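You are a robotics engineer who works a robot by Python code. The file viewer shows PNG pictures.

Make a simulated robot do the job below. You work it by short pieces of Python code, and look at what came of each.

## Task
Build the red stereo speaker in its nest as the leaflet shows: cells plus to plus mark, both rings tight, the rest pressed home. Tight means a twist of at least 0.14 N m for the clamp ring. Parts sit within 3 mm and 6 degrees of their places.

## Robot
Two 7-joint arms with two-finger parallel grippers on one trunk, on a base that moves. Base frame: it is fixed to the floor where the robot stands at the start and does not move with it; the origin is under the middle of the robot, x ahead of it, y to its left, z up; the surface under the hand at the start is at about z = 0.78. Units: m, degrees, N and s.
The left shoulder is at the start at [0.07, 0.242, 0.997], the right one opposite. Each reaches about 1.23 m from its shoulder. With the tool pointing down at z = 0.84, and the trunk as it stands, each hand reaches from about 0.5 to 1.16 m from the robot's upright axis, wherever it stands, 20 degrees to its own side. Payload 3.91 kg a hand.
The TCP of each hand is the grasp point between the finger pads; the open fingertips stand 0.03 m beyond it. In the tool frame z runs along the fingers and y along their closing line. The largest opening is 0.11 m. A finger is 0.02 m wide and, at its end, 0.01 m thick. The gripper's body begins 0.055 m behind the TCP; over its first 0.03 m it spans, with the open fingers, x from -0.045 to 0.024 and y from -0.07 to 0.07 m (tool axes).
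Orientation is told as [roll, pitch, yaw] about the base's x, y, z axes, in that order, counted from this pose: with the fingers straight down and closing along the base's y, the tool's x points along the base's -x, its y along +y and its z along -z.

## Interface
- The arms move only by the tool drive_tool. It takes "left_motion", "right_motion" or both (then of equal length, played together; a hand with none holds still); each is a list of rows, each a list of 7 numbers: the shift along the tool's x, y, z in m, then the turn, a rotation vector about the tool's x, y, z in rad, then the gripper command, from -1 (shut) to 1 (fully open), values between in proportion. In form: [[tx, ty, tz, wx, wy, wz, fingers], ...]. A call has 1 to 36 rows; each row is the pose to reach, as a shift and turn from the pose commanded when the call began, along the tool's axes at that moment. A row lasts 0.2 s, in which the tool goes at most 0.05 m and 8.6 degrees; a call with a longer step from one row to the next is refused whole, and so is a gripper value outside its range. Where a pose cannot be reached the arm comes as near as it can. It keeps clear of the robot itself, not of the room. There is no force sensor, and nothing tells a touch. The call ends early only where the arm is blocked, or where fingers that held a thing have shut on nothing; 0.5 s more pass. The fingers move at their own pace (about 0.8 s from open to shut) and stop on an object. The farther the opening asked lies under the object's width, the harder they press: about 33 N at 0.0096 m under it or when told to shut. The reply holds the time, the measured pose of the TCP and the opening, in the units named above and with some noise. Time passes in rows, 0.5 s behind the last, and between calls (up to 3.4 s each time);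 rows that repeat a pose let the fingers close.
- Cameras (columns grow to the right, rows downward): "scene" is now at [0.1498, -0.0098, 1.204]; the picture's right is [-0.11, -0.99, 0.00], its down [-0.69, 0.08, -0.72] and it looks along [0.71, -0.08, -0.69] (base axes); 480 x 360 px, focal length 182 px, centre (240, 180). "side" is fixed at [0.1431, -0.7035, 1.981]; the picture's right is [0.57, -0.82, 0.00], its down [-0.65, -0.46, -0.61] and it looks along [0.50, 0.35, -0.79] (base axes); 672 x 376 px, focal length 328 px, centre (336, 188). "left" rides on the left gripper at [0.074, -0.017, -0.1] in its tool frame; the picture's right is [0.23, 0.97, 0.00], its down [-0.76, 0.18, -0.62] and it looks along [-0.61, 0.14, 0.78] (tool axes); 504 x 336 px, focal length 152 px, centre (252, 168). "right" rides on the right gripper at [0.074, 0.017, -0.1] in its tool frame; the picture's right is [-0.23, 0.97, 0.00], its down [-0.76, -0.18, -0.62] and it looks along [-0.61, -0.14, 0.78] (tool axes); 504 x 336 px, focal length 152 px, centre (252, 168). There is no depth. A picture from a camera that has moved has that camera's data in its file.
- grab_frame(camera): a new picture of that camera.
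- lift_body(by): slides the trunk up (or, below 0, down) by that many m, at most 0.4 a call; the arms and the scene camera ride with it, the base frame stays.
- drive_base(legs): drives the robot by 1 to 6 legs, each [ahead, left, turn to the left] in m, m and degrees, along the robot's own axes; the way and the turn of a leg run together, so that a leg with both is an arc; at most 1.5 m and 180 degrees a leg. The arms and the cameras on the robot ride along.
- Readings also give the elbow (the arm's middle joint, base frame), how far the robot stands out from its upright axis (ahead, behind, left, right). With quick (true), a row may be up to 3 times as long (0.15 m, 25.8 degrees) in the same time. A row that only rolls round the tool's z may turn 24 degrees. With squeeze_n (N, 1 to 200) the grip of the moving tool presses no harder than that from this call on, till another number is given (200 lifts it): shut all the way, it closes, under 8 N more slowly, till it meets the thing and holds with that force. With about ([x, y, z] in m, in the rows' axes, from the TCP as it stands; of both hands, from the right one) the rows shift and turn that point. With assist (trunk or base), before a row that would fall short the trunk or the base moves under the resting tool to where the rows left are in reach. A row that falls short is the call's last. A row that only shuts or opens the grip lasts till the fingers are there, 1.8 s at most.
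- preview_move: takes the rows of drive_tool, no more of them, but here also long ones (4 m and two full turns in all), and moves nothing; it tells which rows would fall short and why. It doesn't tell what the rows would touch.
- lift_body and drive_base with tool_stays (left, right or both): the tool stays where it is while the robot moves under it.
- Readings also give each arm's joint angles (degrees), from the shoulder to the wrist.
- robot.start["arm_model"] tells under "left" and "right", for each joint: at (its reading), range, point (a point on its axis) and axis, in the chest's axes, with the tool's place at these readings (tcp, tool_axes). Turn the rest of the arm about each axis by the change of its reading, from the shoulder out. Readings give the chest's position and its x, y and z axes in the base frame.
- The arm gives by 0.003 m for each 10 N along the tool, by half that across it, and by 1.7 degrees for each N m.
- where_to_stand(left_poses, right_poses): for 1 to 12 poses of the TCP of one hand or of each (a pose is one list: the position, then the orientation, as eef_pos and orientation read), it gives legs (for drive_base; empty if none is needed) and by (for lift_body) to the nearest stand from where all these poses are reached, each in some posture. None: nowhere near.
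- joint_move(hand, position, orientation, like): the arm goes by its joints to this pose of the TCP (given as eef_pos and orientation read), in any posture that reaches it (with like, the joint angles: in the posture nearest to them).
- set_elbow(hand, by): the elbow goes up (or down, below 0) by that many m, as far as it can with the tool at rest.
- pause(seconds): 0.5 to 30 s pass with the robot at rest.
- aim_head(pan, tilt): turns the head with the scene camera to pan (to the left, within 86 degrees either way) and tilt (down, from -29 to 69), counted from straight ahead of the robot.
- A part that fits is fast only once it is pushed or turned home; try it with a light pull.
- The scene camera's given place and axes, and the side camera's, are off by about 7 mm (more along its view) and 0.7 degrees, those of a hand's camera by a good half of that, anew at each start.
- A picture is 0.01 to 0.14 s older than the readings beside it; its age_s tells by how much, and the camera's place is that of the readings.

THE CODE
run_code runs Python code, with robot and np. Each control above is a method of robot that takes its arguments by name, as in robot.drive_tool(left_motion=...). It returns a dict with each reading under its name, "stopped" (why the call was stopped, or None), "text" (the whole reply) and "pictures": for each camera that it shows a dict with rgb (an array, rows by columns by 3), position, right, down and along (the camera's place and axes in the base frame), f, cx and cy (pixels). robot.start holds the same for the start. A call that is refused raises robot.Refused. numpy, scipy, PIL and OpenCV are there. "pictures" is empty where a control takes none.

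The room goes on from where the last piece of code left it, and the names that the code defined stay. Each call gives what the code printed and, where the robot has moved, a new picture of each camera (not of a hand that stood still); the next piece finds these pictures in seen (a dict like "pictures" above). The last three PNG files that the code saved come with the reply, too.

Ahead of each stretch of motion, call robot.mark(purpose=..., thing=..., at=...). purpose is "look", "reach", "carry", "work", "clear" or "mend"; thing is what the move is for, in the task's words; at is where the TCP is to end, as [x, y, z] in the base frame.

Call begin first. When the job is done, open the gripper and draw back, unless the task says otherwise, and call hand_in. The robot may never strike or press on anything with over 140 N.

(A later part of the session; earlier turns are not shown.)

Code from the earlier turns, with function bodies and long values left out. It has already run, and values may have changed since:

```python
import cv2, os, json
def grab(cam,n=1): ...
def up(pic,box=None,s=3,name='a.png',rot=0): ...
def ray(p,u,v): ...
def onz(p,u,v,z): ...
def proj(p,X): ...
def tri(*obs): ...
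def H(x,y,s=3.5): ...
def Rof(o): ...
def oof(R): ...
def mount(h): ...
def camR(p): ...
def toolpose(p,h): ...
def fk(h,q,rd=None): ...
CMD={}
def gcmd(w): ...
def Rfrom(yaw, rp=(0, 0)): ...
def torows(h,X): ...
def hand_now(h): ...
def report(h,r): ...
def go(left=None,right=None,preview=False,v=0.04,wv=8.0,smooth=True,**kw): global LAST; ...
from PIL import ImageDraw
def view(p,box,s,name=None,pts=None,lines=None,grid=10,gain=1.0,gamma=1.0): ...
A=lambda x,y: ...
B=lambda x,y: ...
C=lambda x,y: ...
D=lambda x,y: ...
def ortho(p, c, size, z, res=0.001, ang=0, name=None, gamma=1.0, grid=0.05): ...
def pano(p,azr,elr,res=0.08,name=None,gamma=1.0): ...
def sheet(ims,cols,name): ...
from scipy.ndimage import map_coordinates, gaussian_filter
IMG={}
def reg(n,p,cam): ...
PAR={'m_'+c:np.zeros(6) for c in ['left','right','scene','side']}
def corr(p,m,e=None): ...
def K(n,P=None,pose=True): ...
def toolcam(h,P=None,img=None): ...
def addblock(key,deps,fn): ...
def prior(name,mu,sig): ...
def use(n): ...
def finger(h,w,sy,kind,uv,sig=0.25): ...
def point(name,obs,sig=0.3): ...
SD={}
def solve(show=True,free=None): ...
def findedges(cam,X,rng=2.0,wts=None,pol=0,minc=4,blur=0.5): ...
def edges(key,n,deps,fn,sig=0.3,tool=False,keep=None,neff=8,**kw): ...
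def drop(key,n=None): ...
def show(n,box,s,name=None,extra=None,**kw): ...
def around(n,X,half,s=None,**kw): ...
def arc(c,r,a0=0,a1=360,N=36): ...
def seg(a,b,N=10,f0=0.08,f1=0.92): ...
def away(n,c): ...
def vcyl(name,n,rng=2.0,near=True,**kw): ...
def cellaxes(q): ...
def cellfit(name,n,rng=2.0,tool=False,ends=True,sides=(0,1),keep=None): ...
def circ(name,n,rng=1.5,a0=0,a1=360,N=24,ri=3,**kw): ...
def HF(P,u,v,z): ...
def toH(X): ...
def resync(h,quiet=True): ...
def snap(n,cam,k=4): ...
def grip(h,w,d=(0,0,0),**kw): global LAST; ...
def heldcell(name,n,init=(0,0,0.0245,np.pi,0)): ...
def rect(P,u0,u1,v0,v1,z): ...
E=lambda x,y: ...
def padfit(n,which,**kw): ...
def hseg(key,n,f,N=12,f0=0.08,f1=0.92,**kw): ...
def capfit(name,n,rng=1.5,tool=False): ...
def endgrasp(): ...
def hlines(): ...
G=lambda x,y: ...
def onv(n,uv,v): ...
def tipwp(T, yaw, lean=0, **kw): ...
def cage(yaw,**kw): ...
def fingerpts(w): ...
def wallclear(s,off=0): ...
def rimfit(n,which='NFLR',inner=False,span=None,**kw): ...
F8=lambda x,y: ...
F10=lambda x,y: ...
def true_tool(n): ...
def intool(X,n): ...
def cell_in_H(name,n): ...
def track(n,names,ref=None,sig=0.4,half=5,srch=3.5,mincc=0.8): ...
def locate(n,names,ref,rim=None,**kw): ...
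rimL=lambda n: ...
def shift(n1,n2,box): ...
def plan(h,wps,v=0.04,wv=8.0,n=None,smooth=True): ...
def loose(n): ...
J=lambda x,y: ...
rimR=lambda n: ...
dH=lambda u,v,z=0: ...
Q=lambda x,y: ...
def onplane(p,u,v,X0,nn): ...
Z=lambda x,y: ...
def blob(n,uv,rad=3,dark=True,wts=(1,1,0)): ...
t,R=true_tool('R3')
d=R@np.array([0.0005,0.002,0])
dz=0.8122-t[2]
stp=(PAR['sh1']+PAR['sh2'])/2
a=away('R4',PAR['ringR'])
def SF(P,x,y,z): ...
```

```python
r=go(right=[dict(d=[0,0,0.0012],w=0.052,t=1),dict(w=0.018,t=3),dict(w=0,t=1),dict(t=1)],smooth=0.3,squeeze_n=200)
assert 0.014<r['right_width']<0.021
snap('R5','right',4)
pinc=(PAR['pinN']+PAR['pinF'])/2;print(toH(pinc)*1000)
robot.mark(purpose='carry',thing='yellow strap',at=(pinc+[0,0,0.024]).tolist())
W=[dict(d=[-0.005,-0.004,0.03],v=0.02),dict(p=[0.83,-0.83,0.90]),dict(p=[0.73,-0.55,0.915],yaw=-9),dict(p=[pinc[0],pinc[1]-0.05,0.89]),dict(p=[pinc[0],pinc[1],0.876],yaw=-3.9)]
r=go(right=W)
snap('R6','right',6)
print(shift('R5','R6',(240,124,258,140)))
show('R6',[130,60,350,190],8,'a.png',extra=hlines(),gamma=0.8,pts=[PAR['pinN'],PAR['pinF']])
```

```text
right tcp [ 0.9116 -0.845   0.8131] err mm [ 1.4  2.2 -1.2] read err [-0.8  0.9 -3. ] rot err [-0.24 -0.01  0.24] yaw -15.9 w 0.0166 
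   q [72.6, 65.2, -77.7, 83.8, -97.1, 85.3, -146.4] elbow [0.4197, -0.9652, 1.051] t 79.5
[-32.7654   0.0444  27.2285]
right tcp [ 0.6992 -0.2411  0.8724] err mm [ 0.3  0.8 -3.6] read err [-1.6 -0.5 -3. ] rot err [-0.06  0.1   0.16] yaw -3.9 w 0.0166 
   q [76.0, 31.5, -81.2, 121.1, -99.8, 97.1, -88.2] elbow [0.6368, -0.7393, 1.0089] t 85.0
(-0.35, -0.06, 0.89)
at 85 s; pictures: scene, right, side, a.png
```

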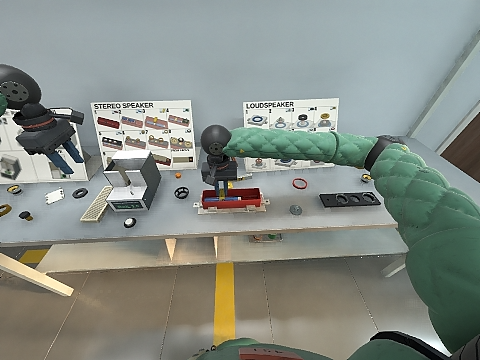

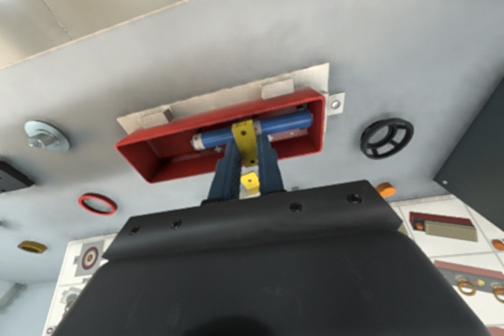

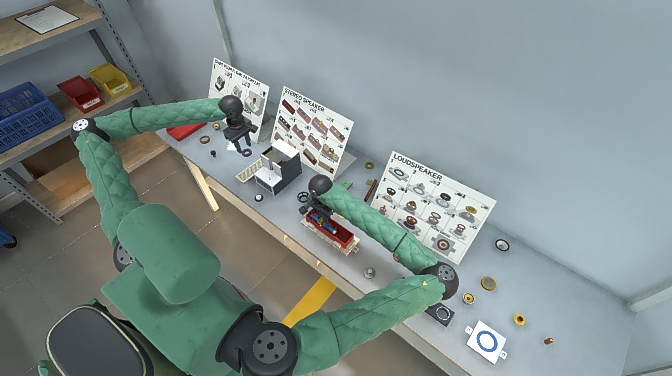

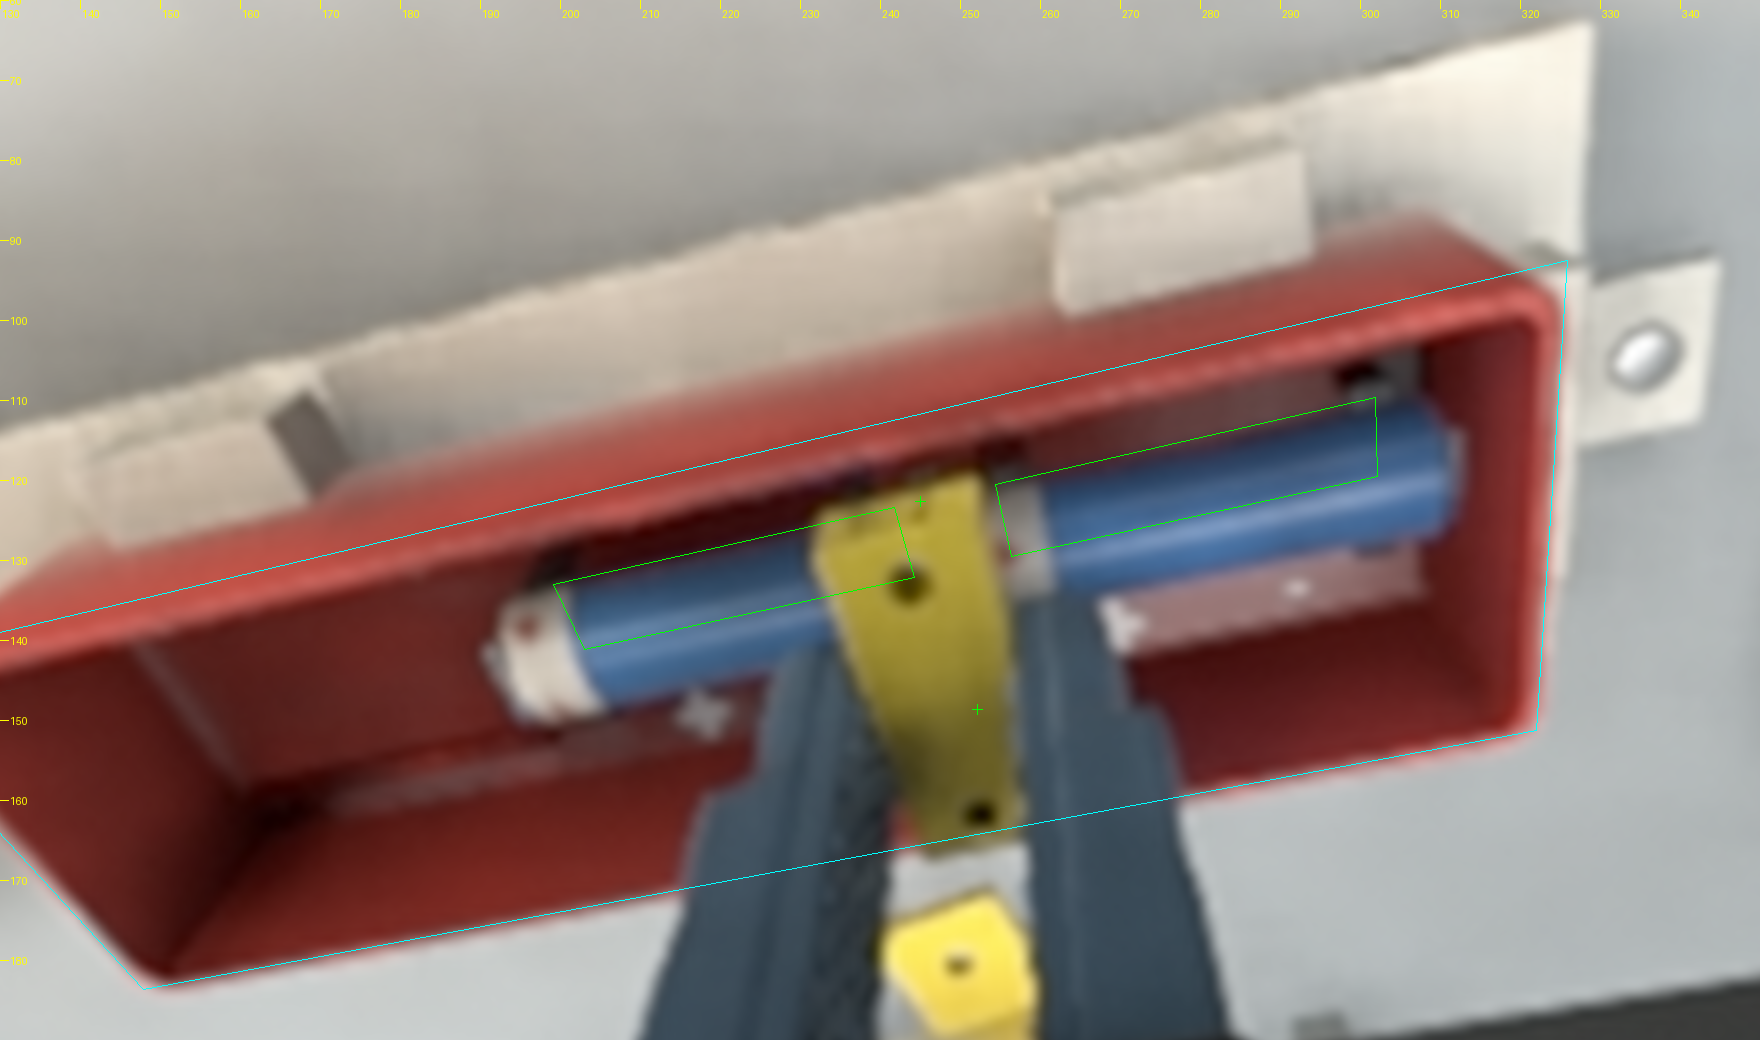

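```python
def marks(n,names,rad=3):
    for nm in names: point(nm,{n:blob(n,proj(K(n),PAR[nm]),(rad+1.5 if 'plus' in nm else rad),dark=False,wts=(0,1,1))},0.25)
def notfingers(n,w,mg=2.5):
    h=IMG[n]['cam'];tc=toolcam(h);M=np.zeros((336*2,504*2),np.uint8)
    for sy_ in(-1,1):
        for z0,z1,th in [(0.03,0,0.0105),(0,-0.06,0.017)]:
            P_=[[x,sy_*(w/2+y),z] for x in(-.01,.01) for y in (0,th) for z in (z0,z1)]
            cv2.fillConvexPoly(M,cv2.convexHull((proj(tc,P_)*2).astype(np.int32)),1)
    P_=[[x,y,z] for x in(-.024,.024) for y in(-max(.056,w/2+.017),max(.056,w/2+.017)) for z in(-.055,-.115)]
    cv2.fillConvexPoly(M,cv2.convexHull((proj(tc,P_)*2).astype(np.int32)),1)
    return M
def freeof(n,w,boxes=(),mg=3):
    M=notfingers(n,w);tc=toolcam(IMG[n]['cam'])
    for P_ in boxes: cv2.fillConvexPoly(M,cv2.convexHull((proj(tc,P_)*2).astype(np.int32)),1)
    M=cv2.dilate(M,np.ones((4*mg+1,4*mg+1),np.uint8))
    return lambda m:M[np.clip((m[:,1]*2).astype(int),0,671),np.clip((m[:,0]*2).astype(int),0,1007)]==0
box3=lambda x0,x1,y0,y1,z0,z1:np.array([[x,y,z] for x in(x0,x1) for y in(y0,y1) for z in(z0,z1)])
def locS(n,mk):
    loose(n);kp=freeof(n,0.017,[box3(-.023,.023,-.009,.009,.021,.031)])
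    for it in range(3):
        marks(n,mk); rimfit(n,'FLR',rng=[3,1.5,1][it],keep=kp); rimfit(n,'N',inner=True,rng=[3,1.5,1.2][it],keep=kp); solve(False,free=['e_'+n])
    t,R=true_tool(n);print('e',np.round(PAR['e_'+n][:3]*1000,1),'+-',np.round(SD['e_'+n][:3]*1000,2),'true-cmd',np.round((t-CMD['right']['p'])*1000,1),'tcp H',np.round(toH(t)*1000,1));return t,R
t,R=locS('R6',['plus2','minus1'])
def heldholes(n,uv1,uv2,z):
    tc=toolcam(IMG[n]['cam']);return [onz(tc,*blob(n,uv,r_),z) for uv,r_ in [(uv1,4.2),(uv2,3.3)]]
for n in ['R5','R6']:
    hs=heldholes(n,(243.7,133),(252.5,161.7),0.0218);print(n,np.array(hs)*1000,np.linalg.norm(hs[0]-hs[1]))
print([toH(t+R@x)*1000 for x in hs],toH(PAR['pinN'])*1000,toH(PAR['pinF'])*1000)
show('R6',[110,80,340,190],8,'a.png',gamma=0.8,pts=[PAR[n] for n in ['plus2','minus1']])
```

```text
e [-1.4  0.1  0.5] +- [0.31 0.39 0.24] true-cmd [-1.   0.8 -3.1] tcp H [-33.5  -1.   77.4]
R5 [[ 17.9332  -0.4155  21.8   ]
 [-13.7651  -0.2585  21.8   ]] 0.0316986995017364
R6 [[ 17.9487  -0.6314  21.8   ]
 [-13.8597  -0.0876  21.8   ]] 0.03181296921408309
[array([-32.7687, -19.    ,  55.6647]), array([-33.4151,  12.8064,  55.6346])] [-32.7695 -15.8728  27.3998] [-32.7613  15.9616  27.0572]
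at 85 s; pictures: a.png
```

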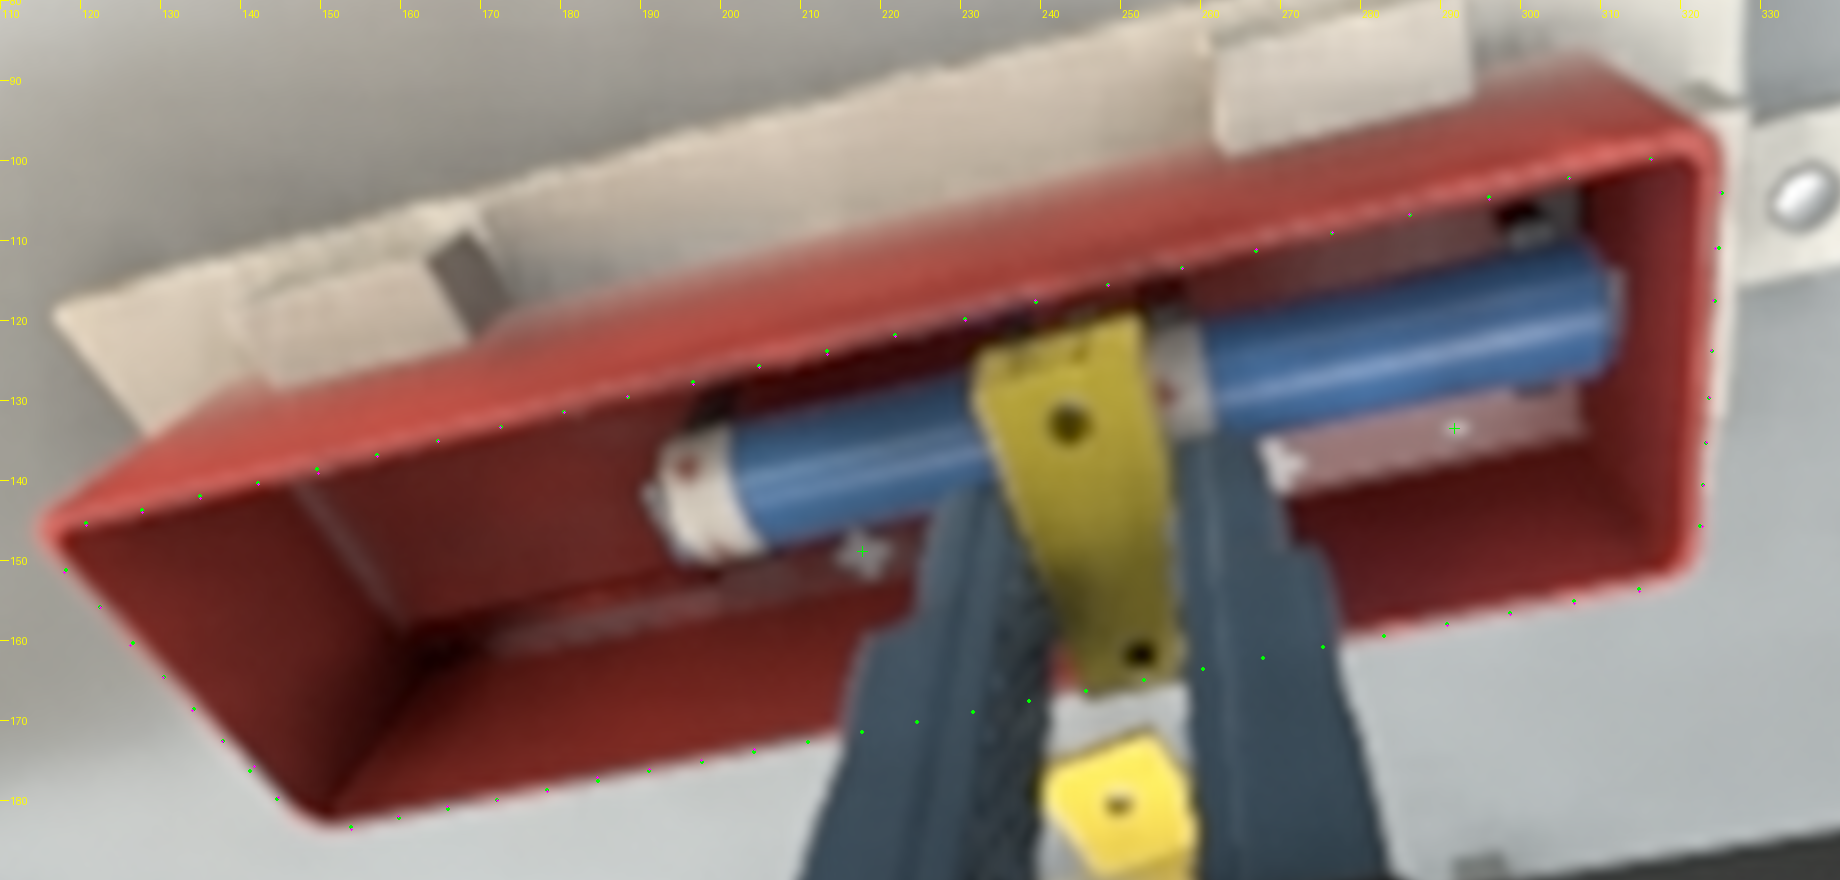

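```python
hS=np.array([0.00206,-0.00035,0.0218])
c=toH(t+R@hS)
r=go(right=[dict(d=dH(-0.03277-c[0],0.0-c[1],-0.003),yaw=-4.15,t=1.5),dict(d=[0,0,-0.0145],v=0.007)])
snap('R7','right',6);t,R=locS('R7',['plus2','minus1']);c=toH(t+R@hS);print(c*1000,shift('R6','R7',(238,128,250,138)))
show('R7',[90,80,350,200],7,'a.png',gamma=0.8,pts=[PAR[n] for n in ['plus2','minus1']])
```

```text
right tcp [ 0.7019 -0.2417  0.8579] err mm [-0.2  0.8 -0.6] read err [-2.2  1.7 -2.5] rot err [0.01 0.17 0.38] yaw -4.2 w 0.0166 
   q [75.1, 31.5, -82.0, 120.5, -101.2, 96.4, -88.8] elbow [0.6346, -0.7368, 1.0043] t 86.4
e [-1.1  0.6 -0.6] +- [0.28 0.37 0.22] true-cmd [-1.1  1.3 -1.1] tcp H [-33.6   2.   61.9]
[-33.2463  -0.1126  40.089 ] (-0.02, -0.1, 0.99)
at 86 s; pictures: scene, right, side, a.png
```

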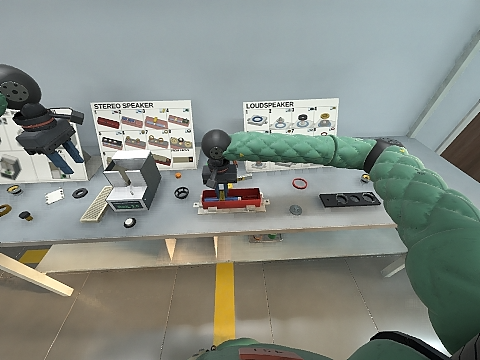

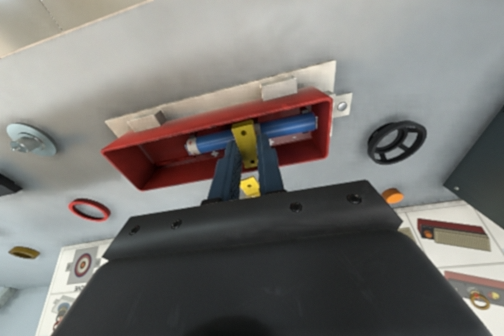

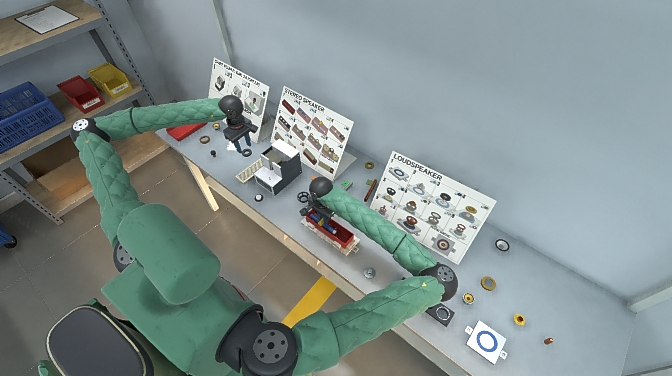

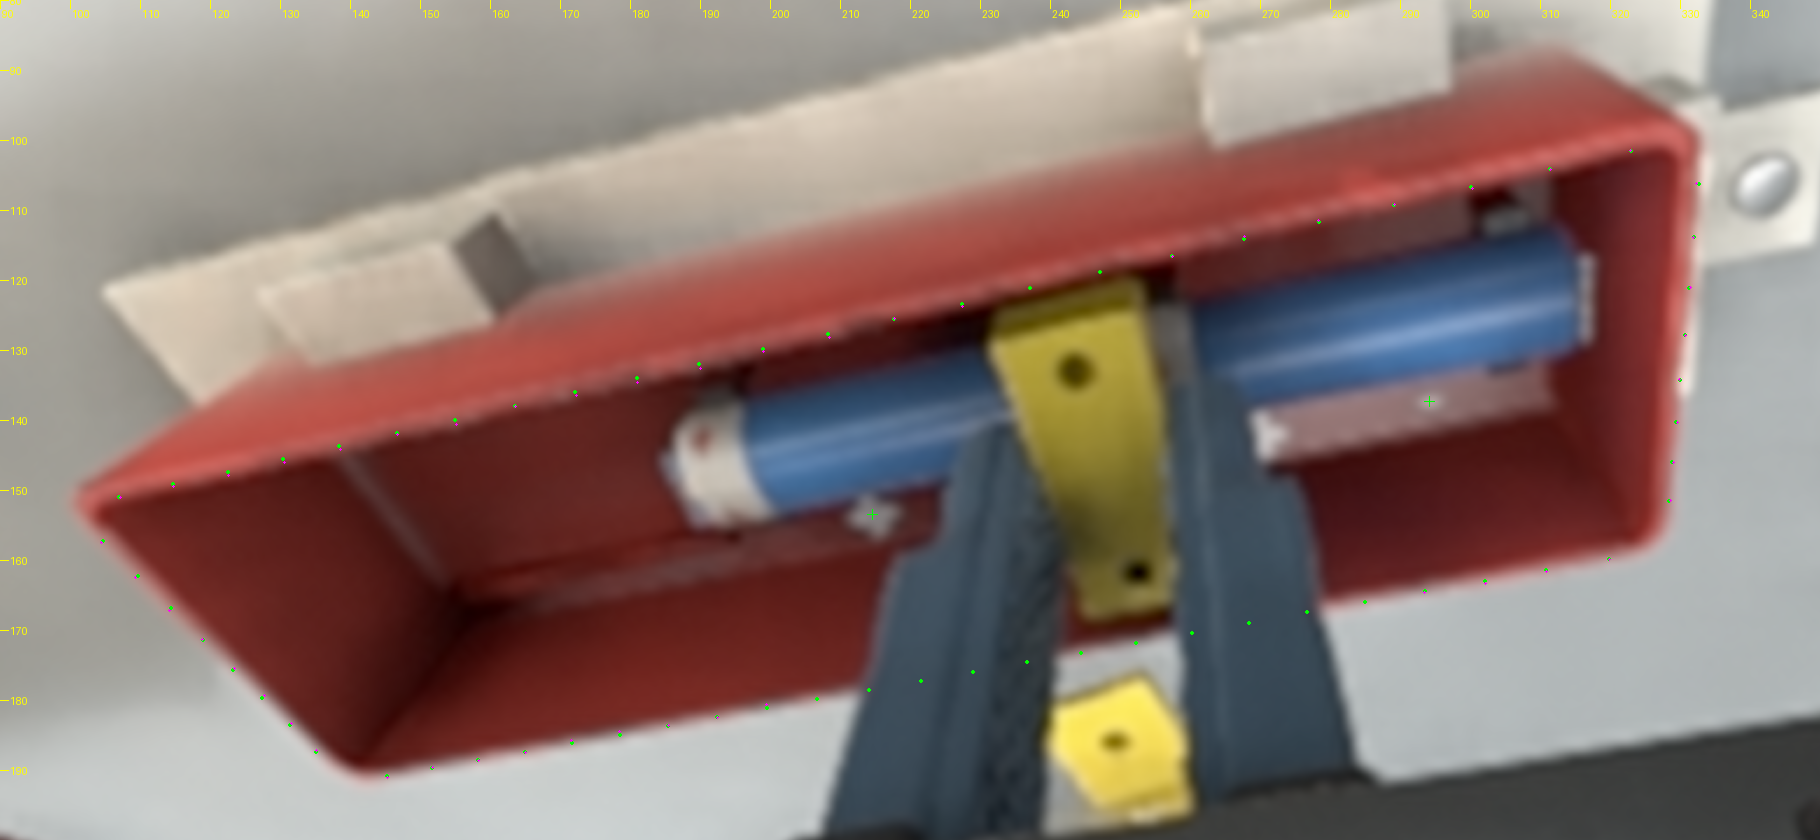

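```python
robot.mark(purpose='work',thing='yellow strap: press home',at=(CMD['right']['p']+[0,0,-0.012]).tolist())
r=go(right=[dict(d=dH(0.0005,0.0001,-0.002),t=1),dict(d=[0,0,-0.0135],v=0.003)])
snap('R8','right',6);t,R=locS('R8',['plus2','minus1']);c=toH(t+R@hS);print(c*1000,shift('R7','R8',(238,128,250,138)),shift('R7','R8',(247,157,257,166)))
print('post top',onv('L6',G(812,591),-0.0105)*1000)
sheet([show(n,[215,110,285,180],12,gamma=0.8) for n in ['R7','R8']],2,'a.png')
```

```text
right tcp [ 0.7026 -0.2406  0.8475] err mm [0.5 2.3 4.5] read err [-1.3  0.5  3.2] rot err [ 0.17 -0.18  0.37] yaw -4.2 w 0.0166 
   q [74.4, 31.6, -82.5, 120.3, -102.4, 95.6, -89.2] elbow [0.6337, -0.739, 0.9972] t 88.2
e [-1.5 -1.5 -0.7] +- [0.27 0.36 0.21] true-cmd [-0.7  0.9  3.9] tcp H [-32.8   2.4  51.5]
[-32.4338   0.4964  29.6436] (-0.07, -0.12, 0.98) (-0.56, 0.15, 0.94)
post top [-32.9972 -10.5     19.9982]
at 88 s; pictures: scene, right, side, a.png
```

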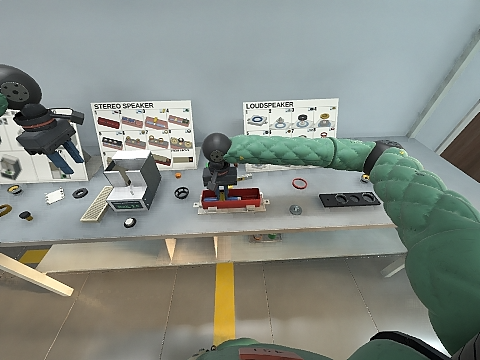

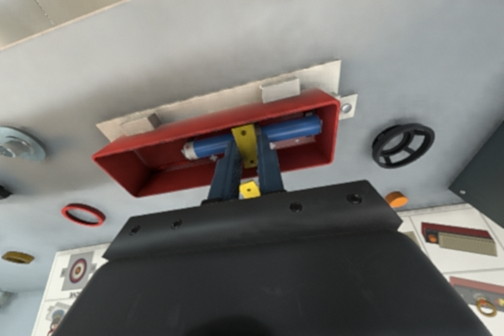

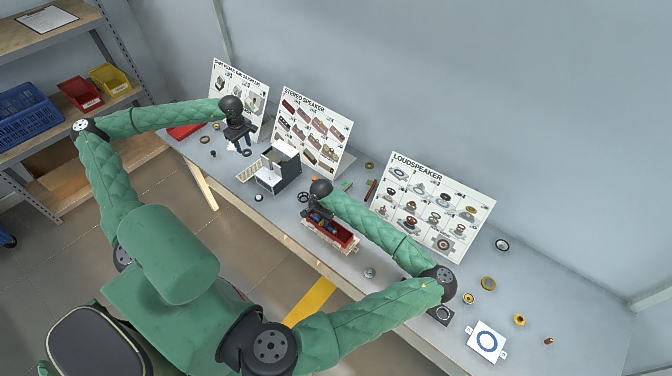

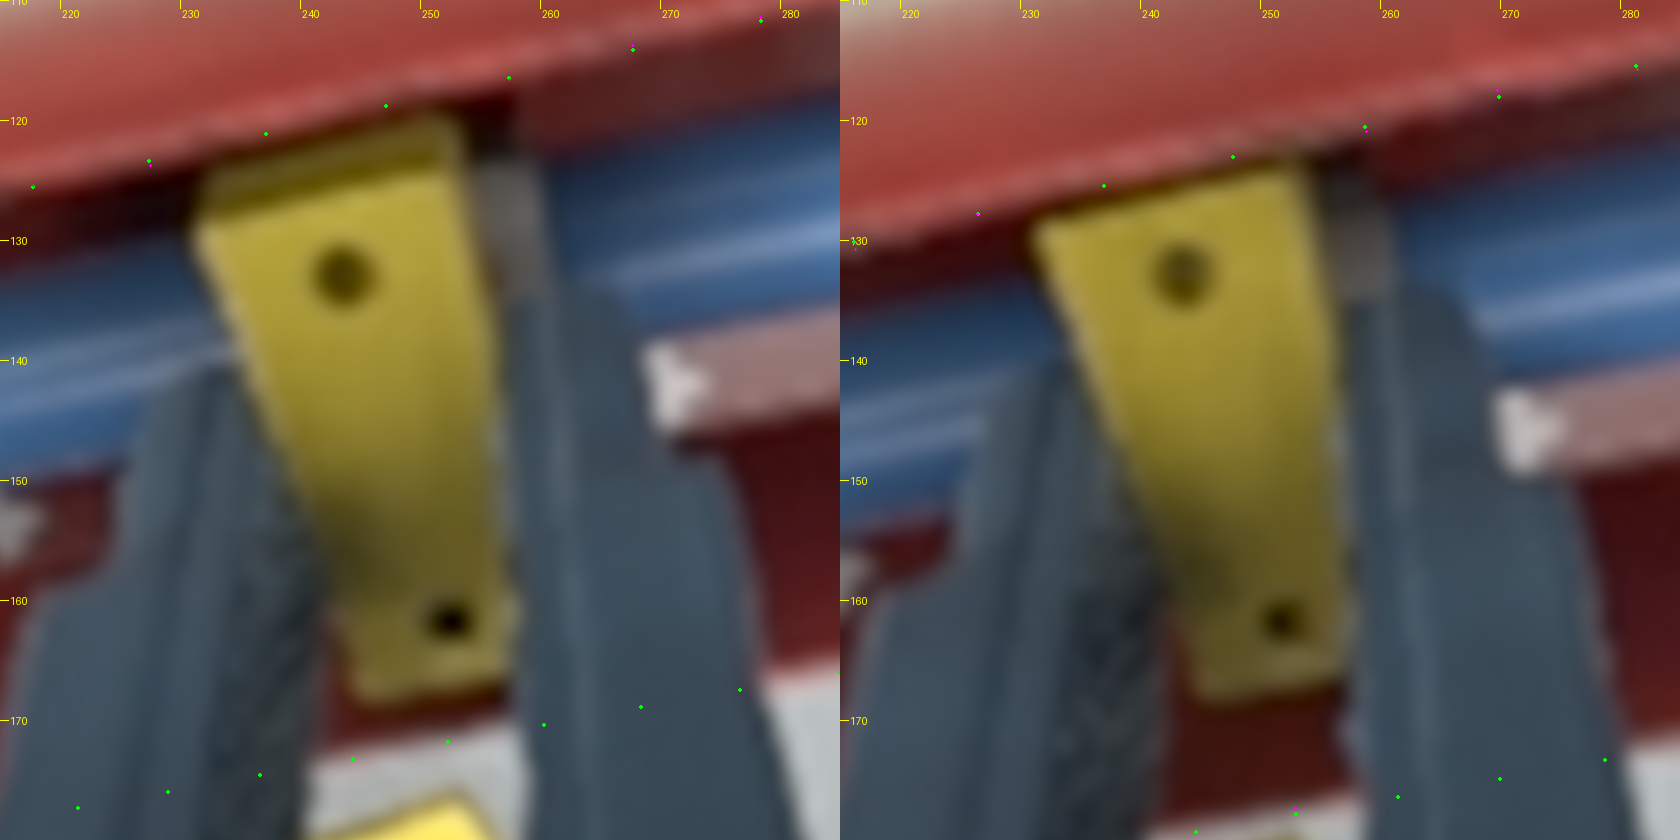

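```python
r=go(right=[dict(d=[0,0,-0.005],v=0.002)])
snap('R9','right',6);t,R=locS('R9',['minus1']);c=toH(t+R@hS);print(c*1000,shift('R8','R9',(232,126,254,138)),shift('R8','R9',(244,157,257,169)))
```

```text
right tcp [ 0.702  -0.2425  0.8471] err mm [-0.1  0.5  9.1] read err [-1.4  0.6  8.1] rot err [ 0.07 -0.26  0.24] yaw -4.2 w 0.0166 
   q [74.4, 31.5, -82.6, 120.1, -102.5, 95.6, -89.1] elbow [0.6315, -0.739, 0.9957] t 89.4
e [-0.9  0.2 -0.3] +- [0.27 0.36 0.22] true-cmd [-0.9  0.9  9. ] tcp H [-32.7   2.3  51.5]
[-32.4017   0.389   29.6528] (-0.0, 0.04, 1.0) (0.35, 0.07, 0.97)
at 89 s; pictures: scene, side
```

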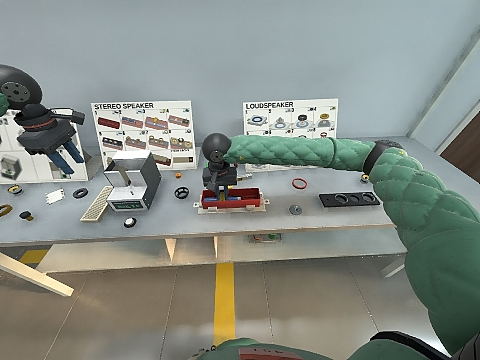

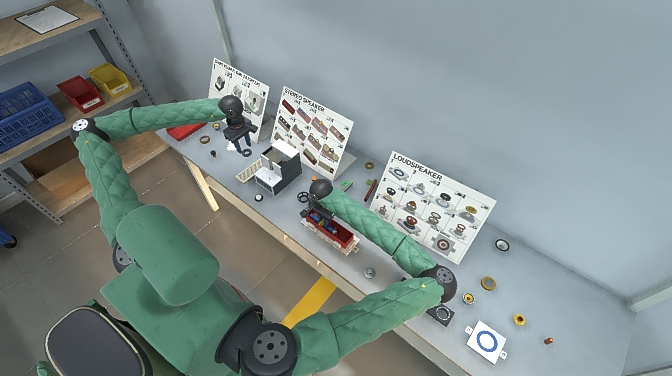

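```python
robot.mark(purpose='work',thing='yellow strap: light pull',at=(CMD['right']['p']+[0,0,0.0125]).tolist())
r=go(right=[dict(d=[0,0,0.0128],v=0.005)])
snap('R10','right',6);t,R=locS('R10',['minus1']);c=toH(t+R@hS);print(c*1000,'strap',shift('R9','R10',(232,126,254,138)),'nest',shift('R9','R10',(325,55,350,75)),'basket',shift('R9','R10',(372,122,436,172)))
sheet([show(n,[170,50,370,180],4.5,gamma=0.8) for n in ['R9','R10']],2,'a.png')
```

```text
right tcp [ 0.7019 -0.2419  0.8483] err mm [-0.3  1.1 -2.5] read err [-0.7  1.6 -3. ] rot err [-0.05 -0.1  -0.16] yaw -4.2 w 0.0166 
   q [74.6, 31.6, -82.4, 120.4, -102.1, 95.9, -88.5] elbow [0.631, -0.7403, 1.0029] t 90.6
e [-0.9 -0.3  0.4] +- [0.27 0.36 0.22] true-cmd [-0.9  1.1 -1.9] tcp H [-32.9   2.2  53.4]
[-32.5241   0.2569  31.5673] strap (0.02, -0.02, 0.98) nest (-0.88, -1.18, 0.99) basket (-0.37, -1.57, 1.0)
at 91 s; pictures: scene, side, a.png
```

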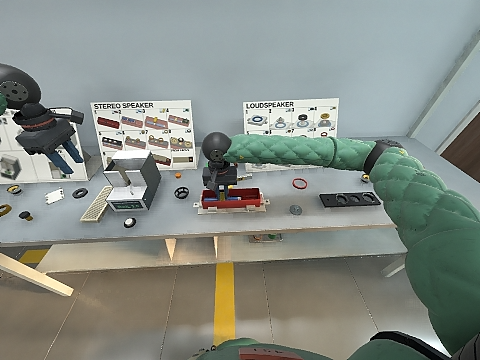

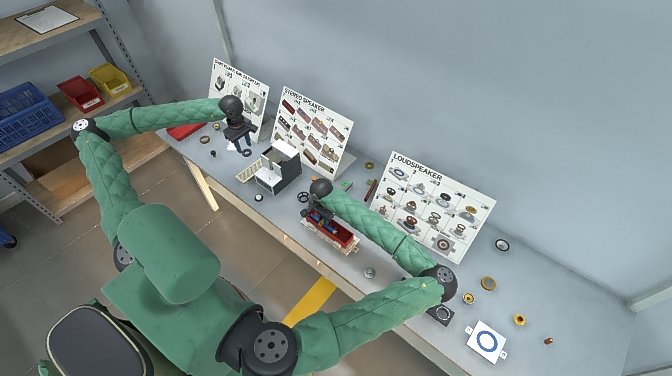

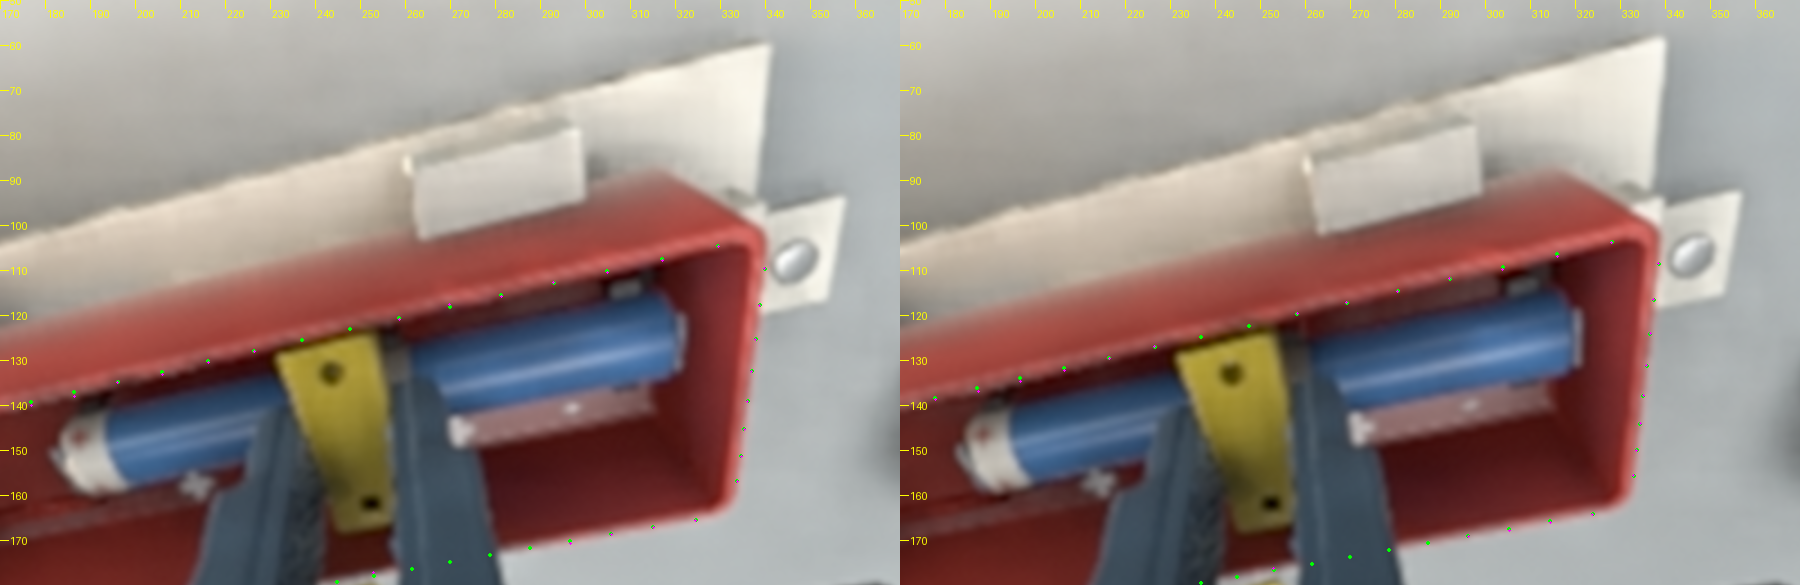

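```python
for nm,u in [('seat1',-0.0682),('seat2',0.0024)]:
    PAR[nm]=np.r_[HF(PAR,u,0,0.010),PAR['H'][3]-np.pi/2,0]
    addblock('prior_'+nm,[nm],lambda P,nm=nm:np.array([toH(P[nm])[1]/0.00005,(P[nm][3]-P['H'][3]+np.pi/2)/0.001]))
for n in ['R6','R7','R8']:
    drop('seat');kp=freeof(n,0.017,[box3(-.023,.023,-.009,.009,.021,.031)],2)
    for it in range(3):
        for nm in ['seat1','seat2']: cellfit(nm,n,1.5,ends=False,keep=kp)
        solve(False,free=['seat1','seat2'])
    print(n,[(np.round(toH(PAR[nm])*1000,2),round(np.degrees(PAR[nm][4]),2)) for nm in ['seat1','seat2']])
ims=[ortho(K(n),HF(PAR,-0.03,0,0),(0.05,0.16),PAR['H'][2]+0.010,0.0001,np.degrees(PAR['H'][3]),gamma=0.7) for n in ['R6','R7']]
for im in ims:
    d=ImageDraw.Draw(im)
    for y in (150,250,350): d.line([(0,y),(1600,y)],fill=(0,255,0))
sheet(ims,1,'a.png')
```

```text
R6 [(array([-68.74,   0.02,  11.12]), np.float64(-2.11)), (array([ 2.06,  0.  , 11.11]), np.float64(3.35))]
R7 [(array([-68.78,   0.02,  10.96]), np.float64(-3.62)), (array([ 2.04, -0.  , 11.58]), np.float64(-0.96))]
R8 [(array([-68.65,   0.02,  11.15]), np.float64(-2.84)), (array([ 2.07,  0.  , 11.19]), np.float64(1.34))]
at 91 s; pictures: a.png
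```

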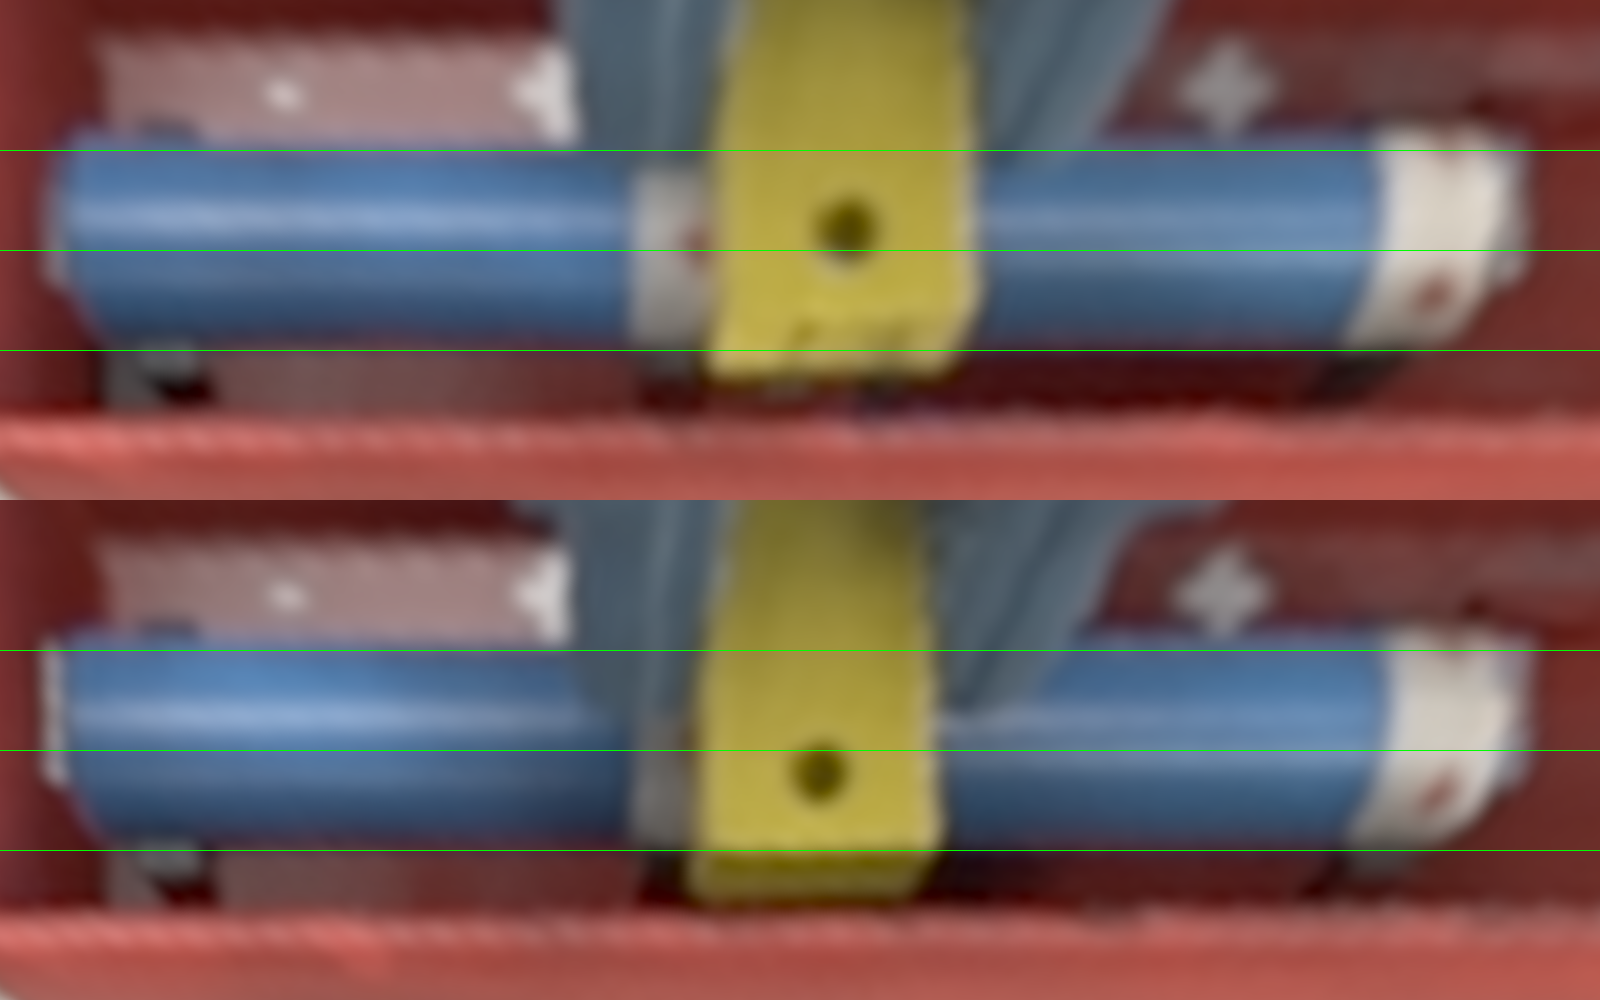

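```python
robot.mark(purpose='mend',thing='yellow strap: grip higher',at=(CMD['right']['p']).tolist())
r=go(right=[dict(d=[0,0,-0.003],t=1.5),dict(w=0.022,t=1.5),dict(t=1.5),dict(d=[0,0,0.0032],t=1.5)],smooth=0.3)
snap('R11','right',4);t,R=locS('R11',['minus1'])
r=grip('right',0)
snap('R12','right',6);t,R=locS('R12',['minus1'])
for z in [0.023,0.024,0.025]:
    hs=heldholes('R12',(243.7,132),(252.3,160.5),z);print(z,np.array(hs)*1000,np.linalg.norm(hs[0]-hs[1]),[toH(t+R@x)*1000 for x in hs])
print(shift('R9','R12',(234,127,252,138)),shift('R9','R11',(234,127,252,138)))
sheet([show(n,[215,110,285,180],8,gamma=0.8) for n in ['R9','R11','R12']],3,'a.png')
```

```text
right tcp [ 0.7031 -0.2416  0.851 ] err mm [1.  1.4 0. ] read err [-0.4  1.4 -0.3] rot err [-0.13  0.03 -0.05] yaw -4.2 w 0.0222 
   q [74.7, 31.5, -82.3, 120.3, -102.0, 96.0, -88.5] elbow [0.6327, -0.7375, 0.9963] t 92.5
e [-1.7 -0.  -0.8] +- [0.27 0.36 0.22] true-cmd [-0.5  1.6 -0.7] tcp H [-33.5   2.6  54.8]
right tcp [ 0.7037 -0.2419  0.8504] err mm [ 1.6  1.  -0.6] read err [ 0.2  2.2 -3.3] rot err [-0.15 -0.04 -0.06] yaw -4.2 w 0.0168 
   q [74.7, 31.4, -82.3, 120.1, -101.9, 96.1, -88.7] elbow [0.6327, -0.7375, 0.9963] t 93.1
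e [-1.7  0.1 -0.4] +- [0.27 0.36 0.22] true-cmd [ 0.   1.3 -0.9] tcp H [-33.2   3.2  54.6]
0.023 [[ 19.5434  -0.3507  23.    ]
 [-12.1411   0.2343  23.    ]] 0.0316899098819125 [array([-32.8141, -16.303 ,  31.5903]), array([-33.3406,  15.3825,  31.6361])]
0.024 [[ 19.1038  -0.5124  24.    ]
 [-12.8378   0.0772  24.    ]] 0.03194698719433114 [array([-32.6479, -15.8622,  30.5916]), array([-33.1786,  16.0804,  30.6378])]
0.025 [[ 18.6641  -0.6742  25.    ]
 [-13.5344  -0.0798  25.    ]] 0.03220406450674975 [array([-32.4817, -15.4213,  29.5929]), array([-33.0167,  16.7782,  29.6394])]
(0.03, -2.17, 0.96) (-0.33, -1.81, 0.97)
at 93 s; pictures: scene, side, a.png
```

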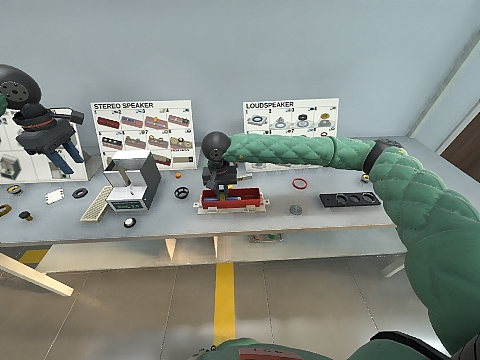

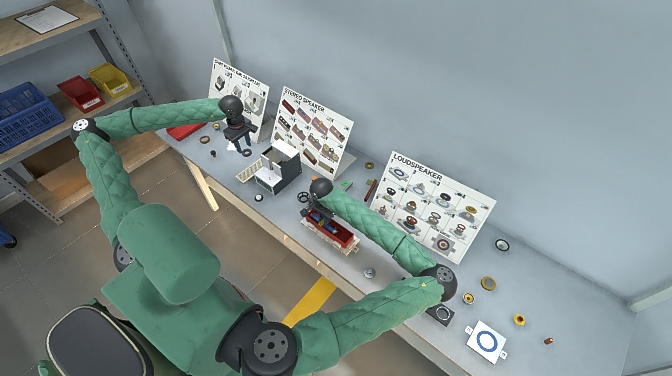

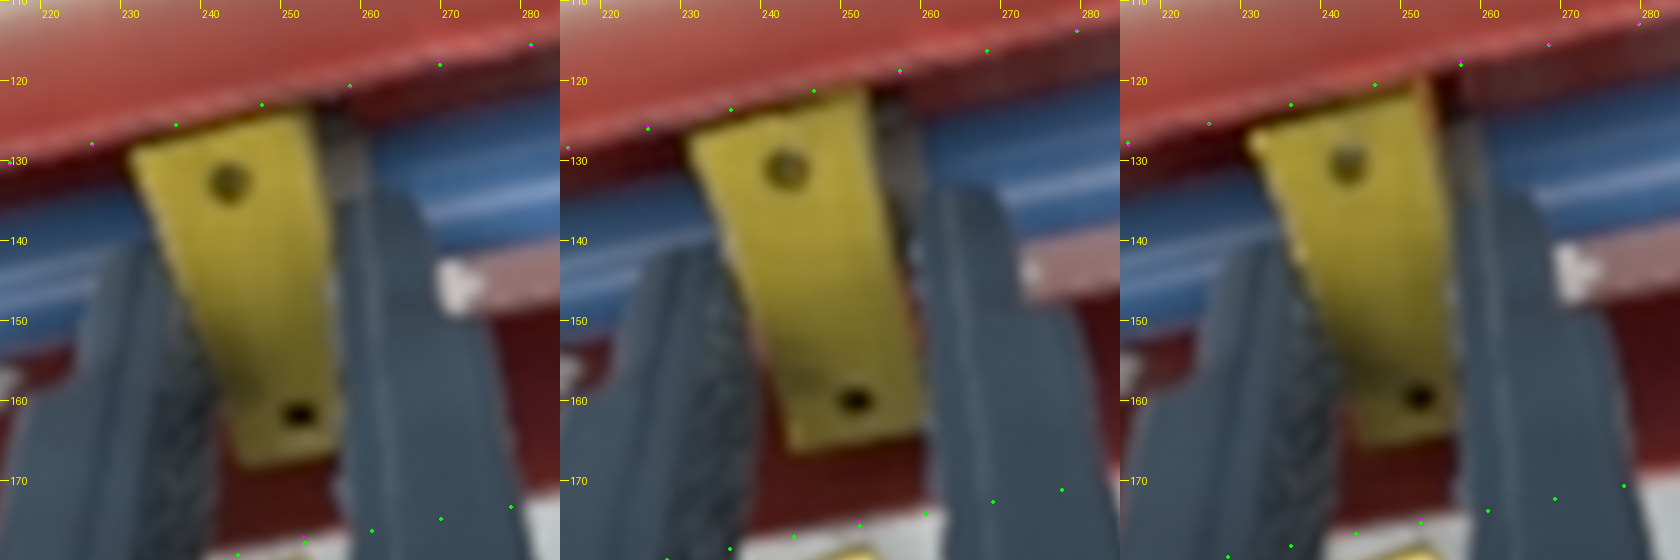

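```python
hS=np.array([0.003,-0.0002,0.0242])
robot.mark(purpose='work',thing='yellow strap: lift clear and press home again',at=(CMD['right']['p']+[0,0,-0.002]).tolist())
r=go(right=[dict(d=[0,0,0.011],v=0.005),dict(d=dH(0.0003,-0.0002,0),t=1),dict(d=[0,0,-0.0165],v=0.0035)],smooth=0.5)
snap('R13','right',6);t,R=locS('R13',['minus1']);c=toH(t+R@hS);print(c*1000,'strap',shift('R12','R13',(232,124,254,136)),shift('R12','R13',(244,155,257,167)))
```

```text
right tcp [ 0.702  -0.2411  0.8491] err mm [0.1 2.1 3.6] read err [-1.2  0.6  3.7] rot err [-0.19 -0.09 -0.09] yaw -4.2 w 0.0168 
   q [74.7, 31.5, -82.4, 120.2, -102.0, 96.1, -88.6] elbow [0.6327, -0.7375, 0.9963] t 95.1
e [-0.4 -0.7  1. ] +- [0.27 0.36 0.22] true-cmd [-0.1  1.3  4.8] tcp H [-32.9   2.8  54.8]
[-32.6002  -0.0921  30.5669] strap (0.06, 0.01, 0.99) (0.03, -0.02, 0.99)
at 95 s; pictures: scene, side
```

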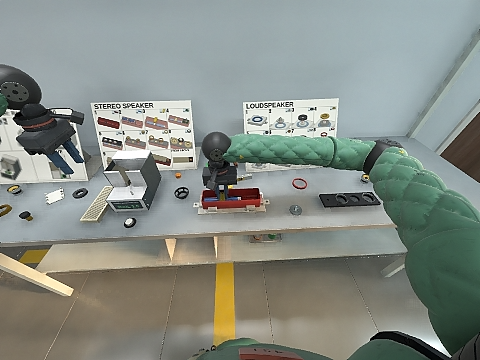

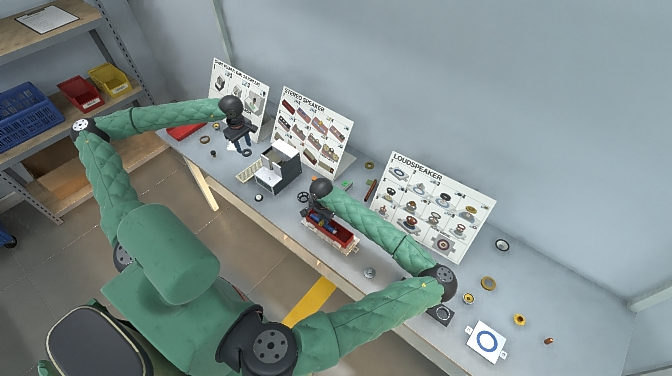

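```python
r=go(right=[dict(d=[0,0,-0.0065],v=0.002)])
snap('R14','right',6);t,R=locS('R14',['minus1']);c=toH(t+R@hS);print(c*1000,'strap',shift('R13','R14',(232,124,254,136)),shift('R13','R14',(244,155,257,167)))
sheet([show(n,[215,110,285,180],8,gamma=0.8) for n in ['R12','R13','R14']],3,'a.png')
```

```text
right tcp [ 0.702  -0.2412  0.8489] err mm [0.1 2.1 9.9] read err [-1.1  0.7 10.1] rot err [-0.15 -0.14  0.  ] yaw -4.2 w 0.0168 
   q [74.6, 31.5, -82.4, 120.0, -102.1, 96.0, -88.9] elbow [0.6332, -0.7394, 0.9976] t 96.4
e [-0.3 -0.8  1. ] +- [0.27 0.36 0.22] true-cmd [-0.   1.3 11.1] tcp H [-32.9   2.9  54.6]
[-32.6511   0.0449  30.3497] strap (-0.05, -0.0, 0.99) (-0.07, 0.0, 0.99)
at 96 s; pictures: scene, side, a.png
```

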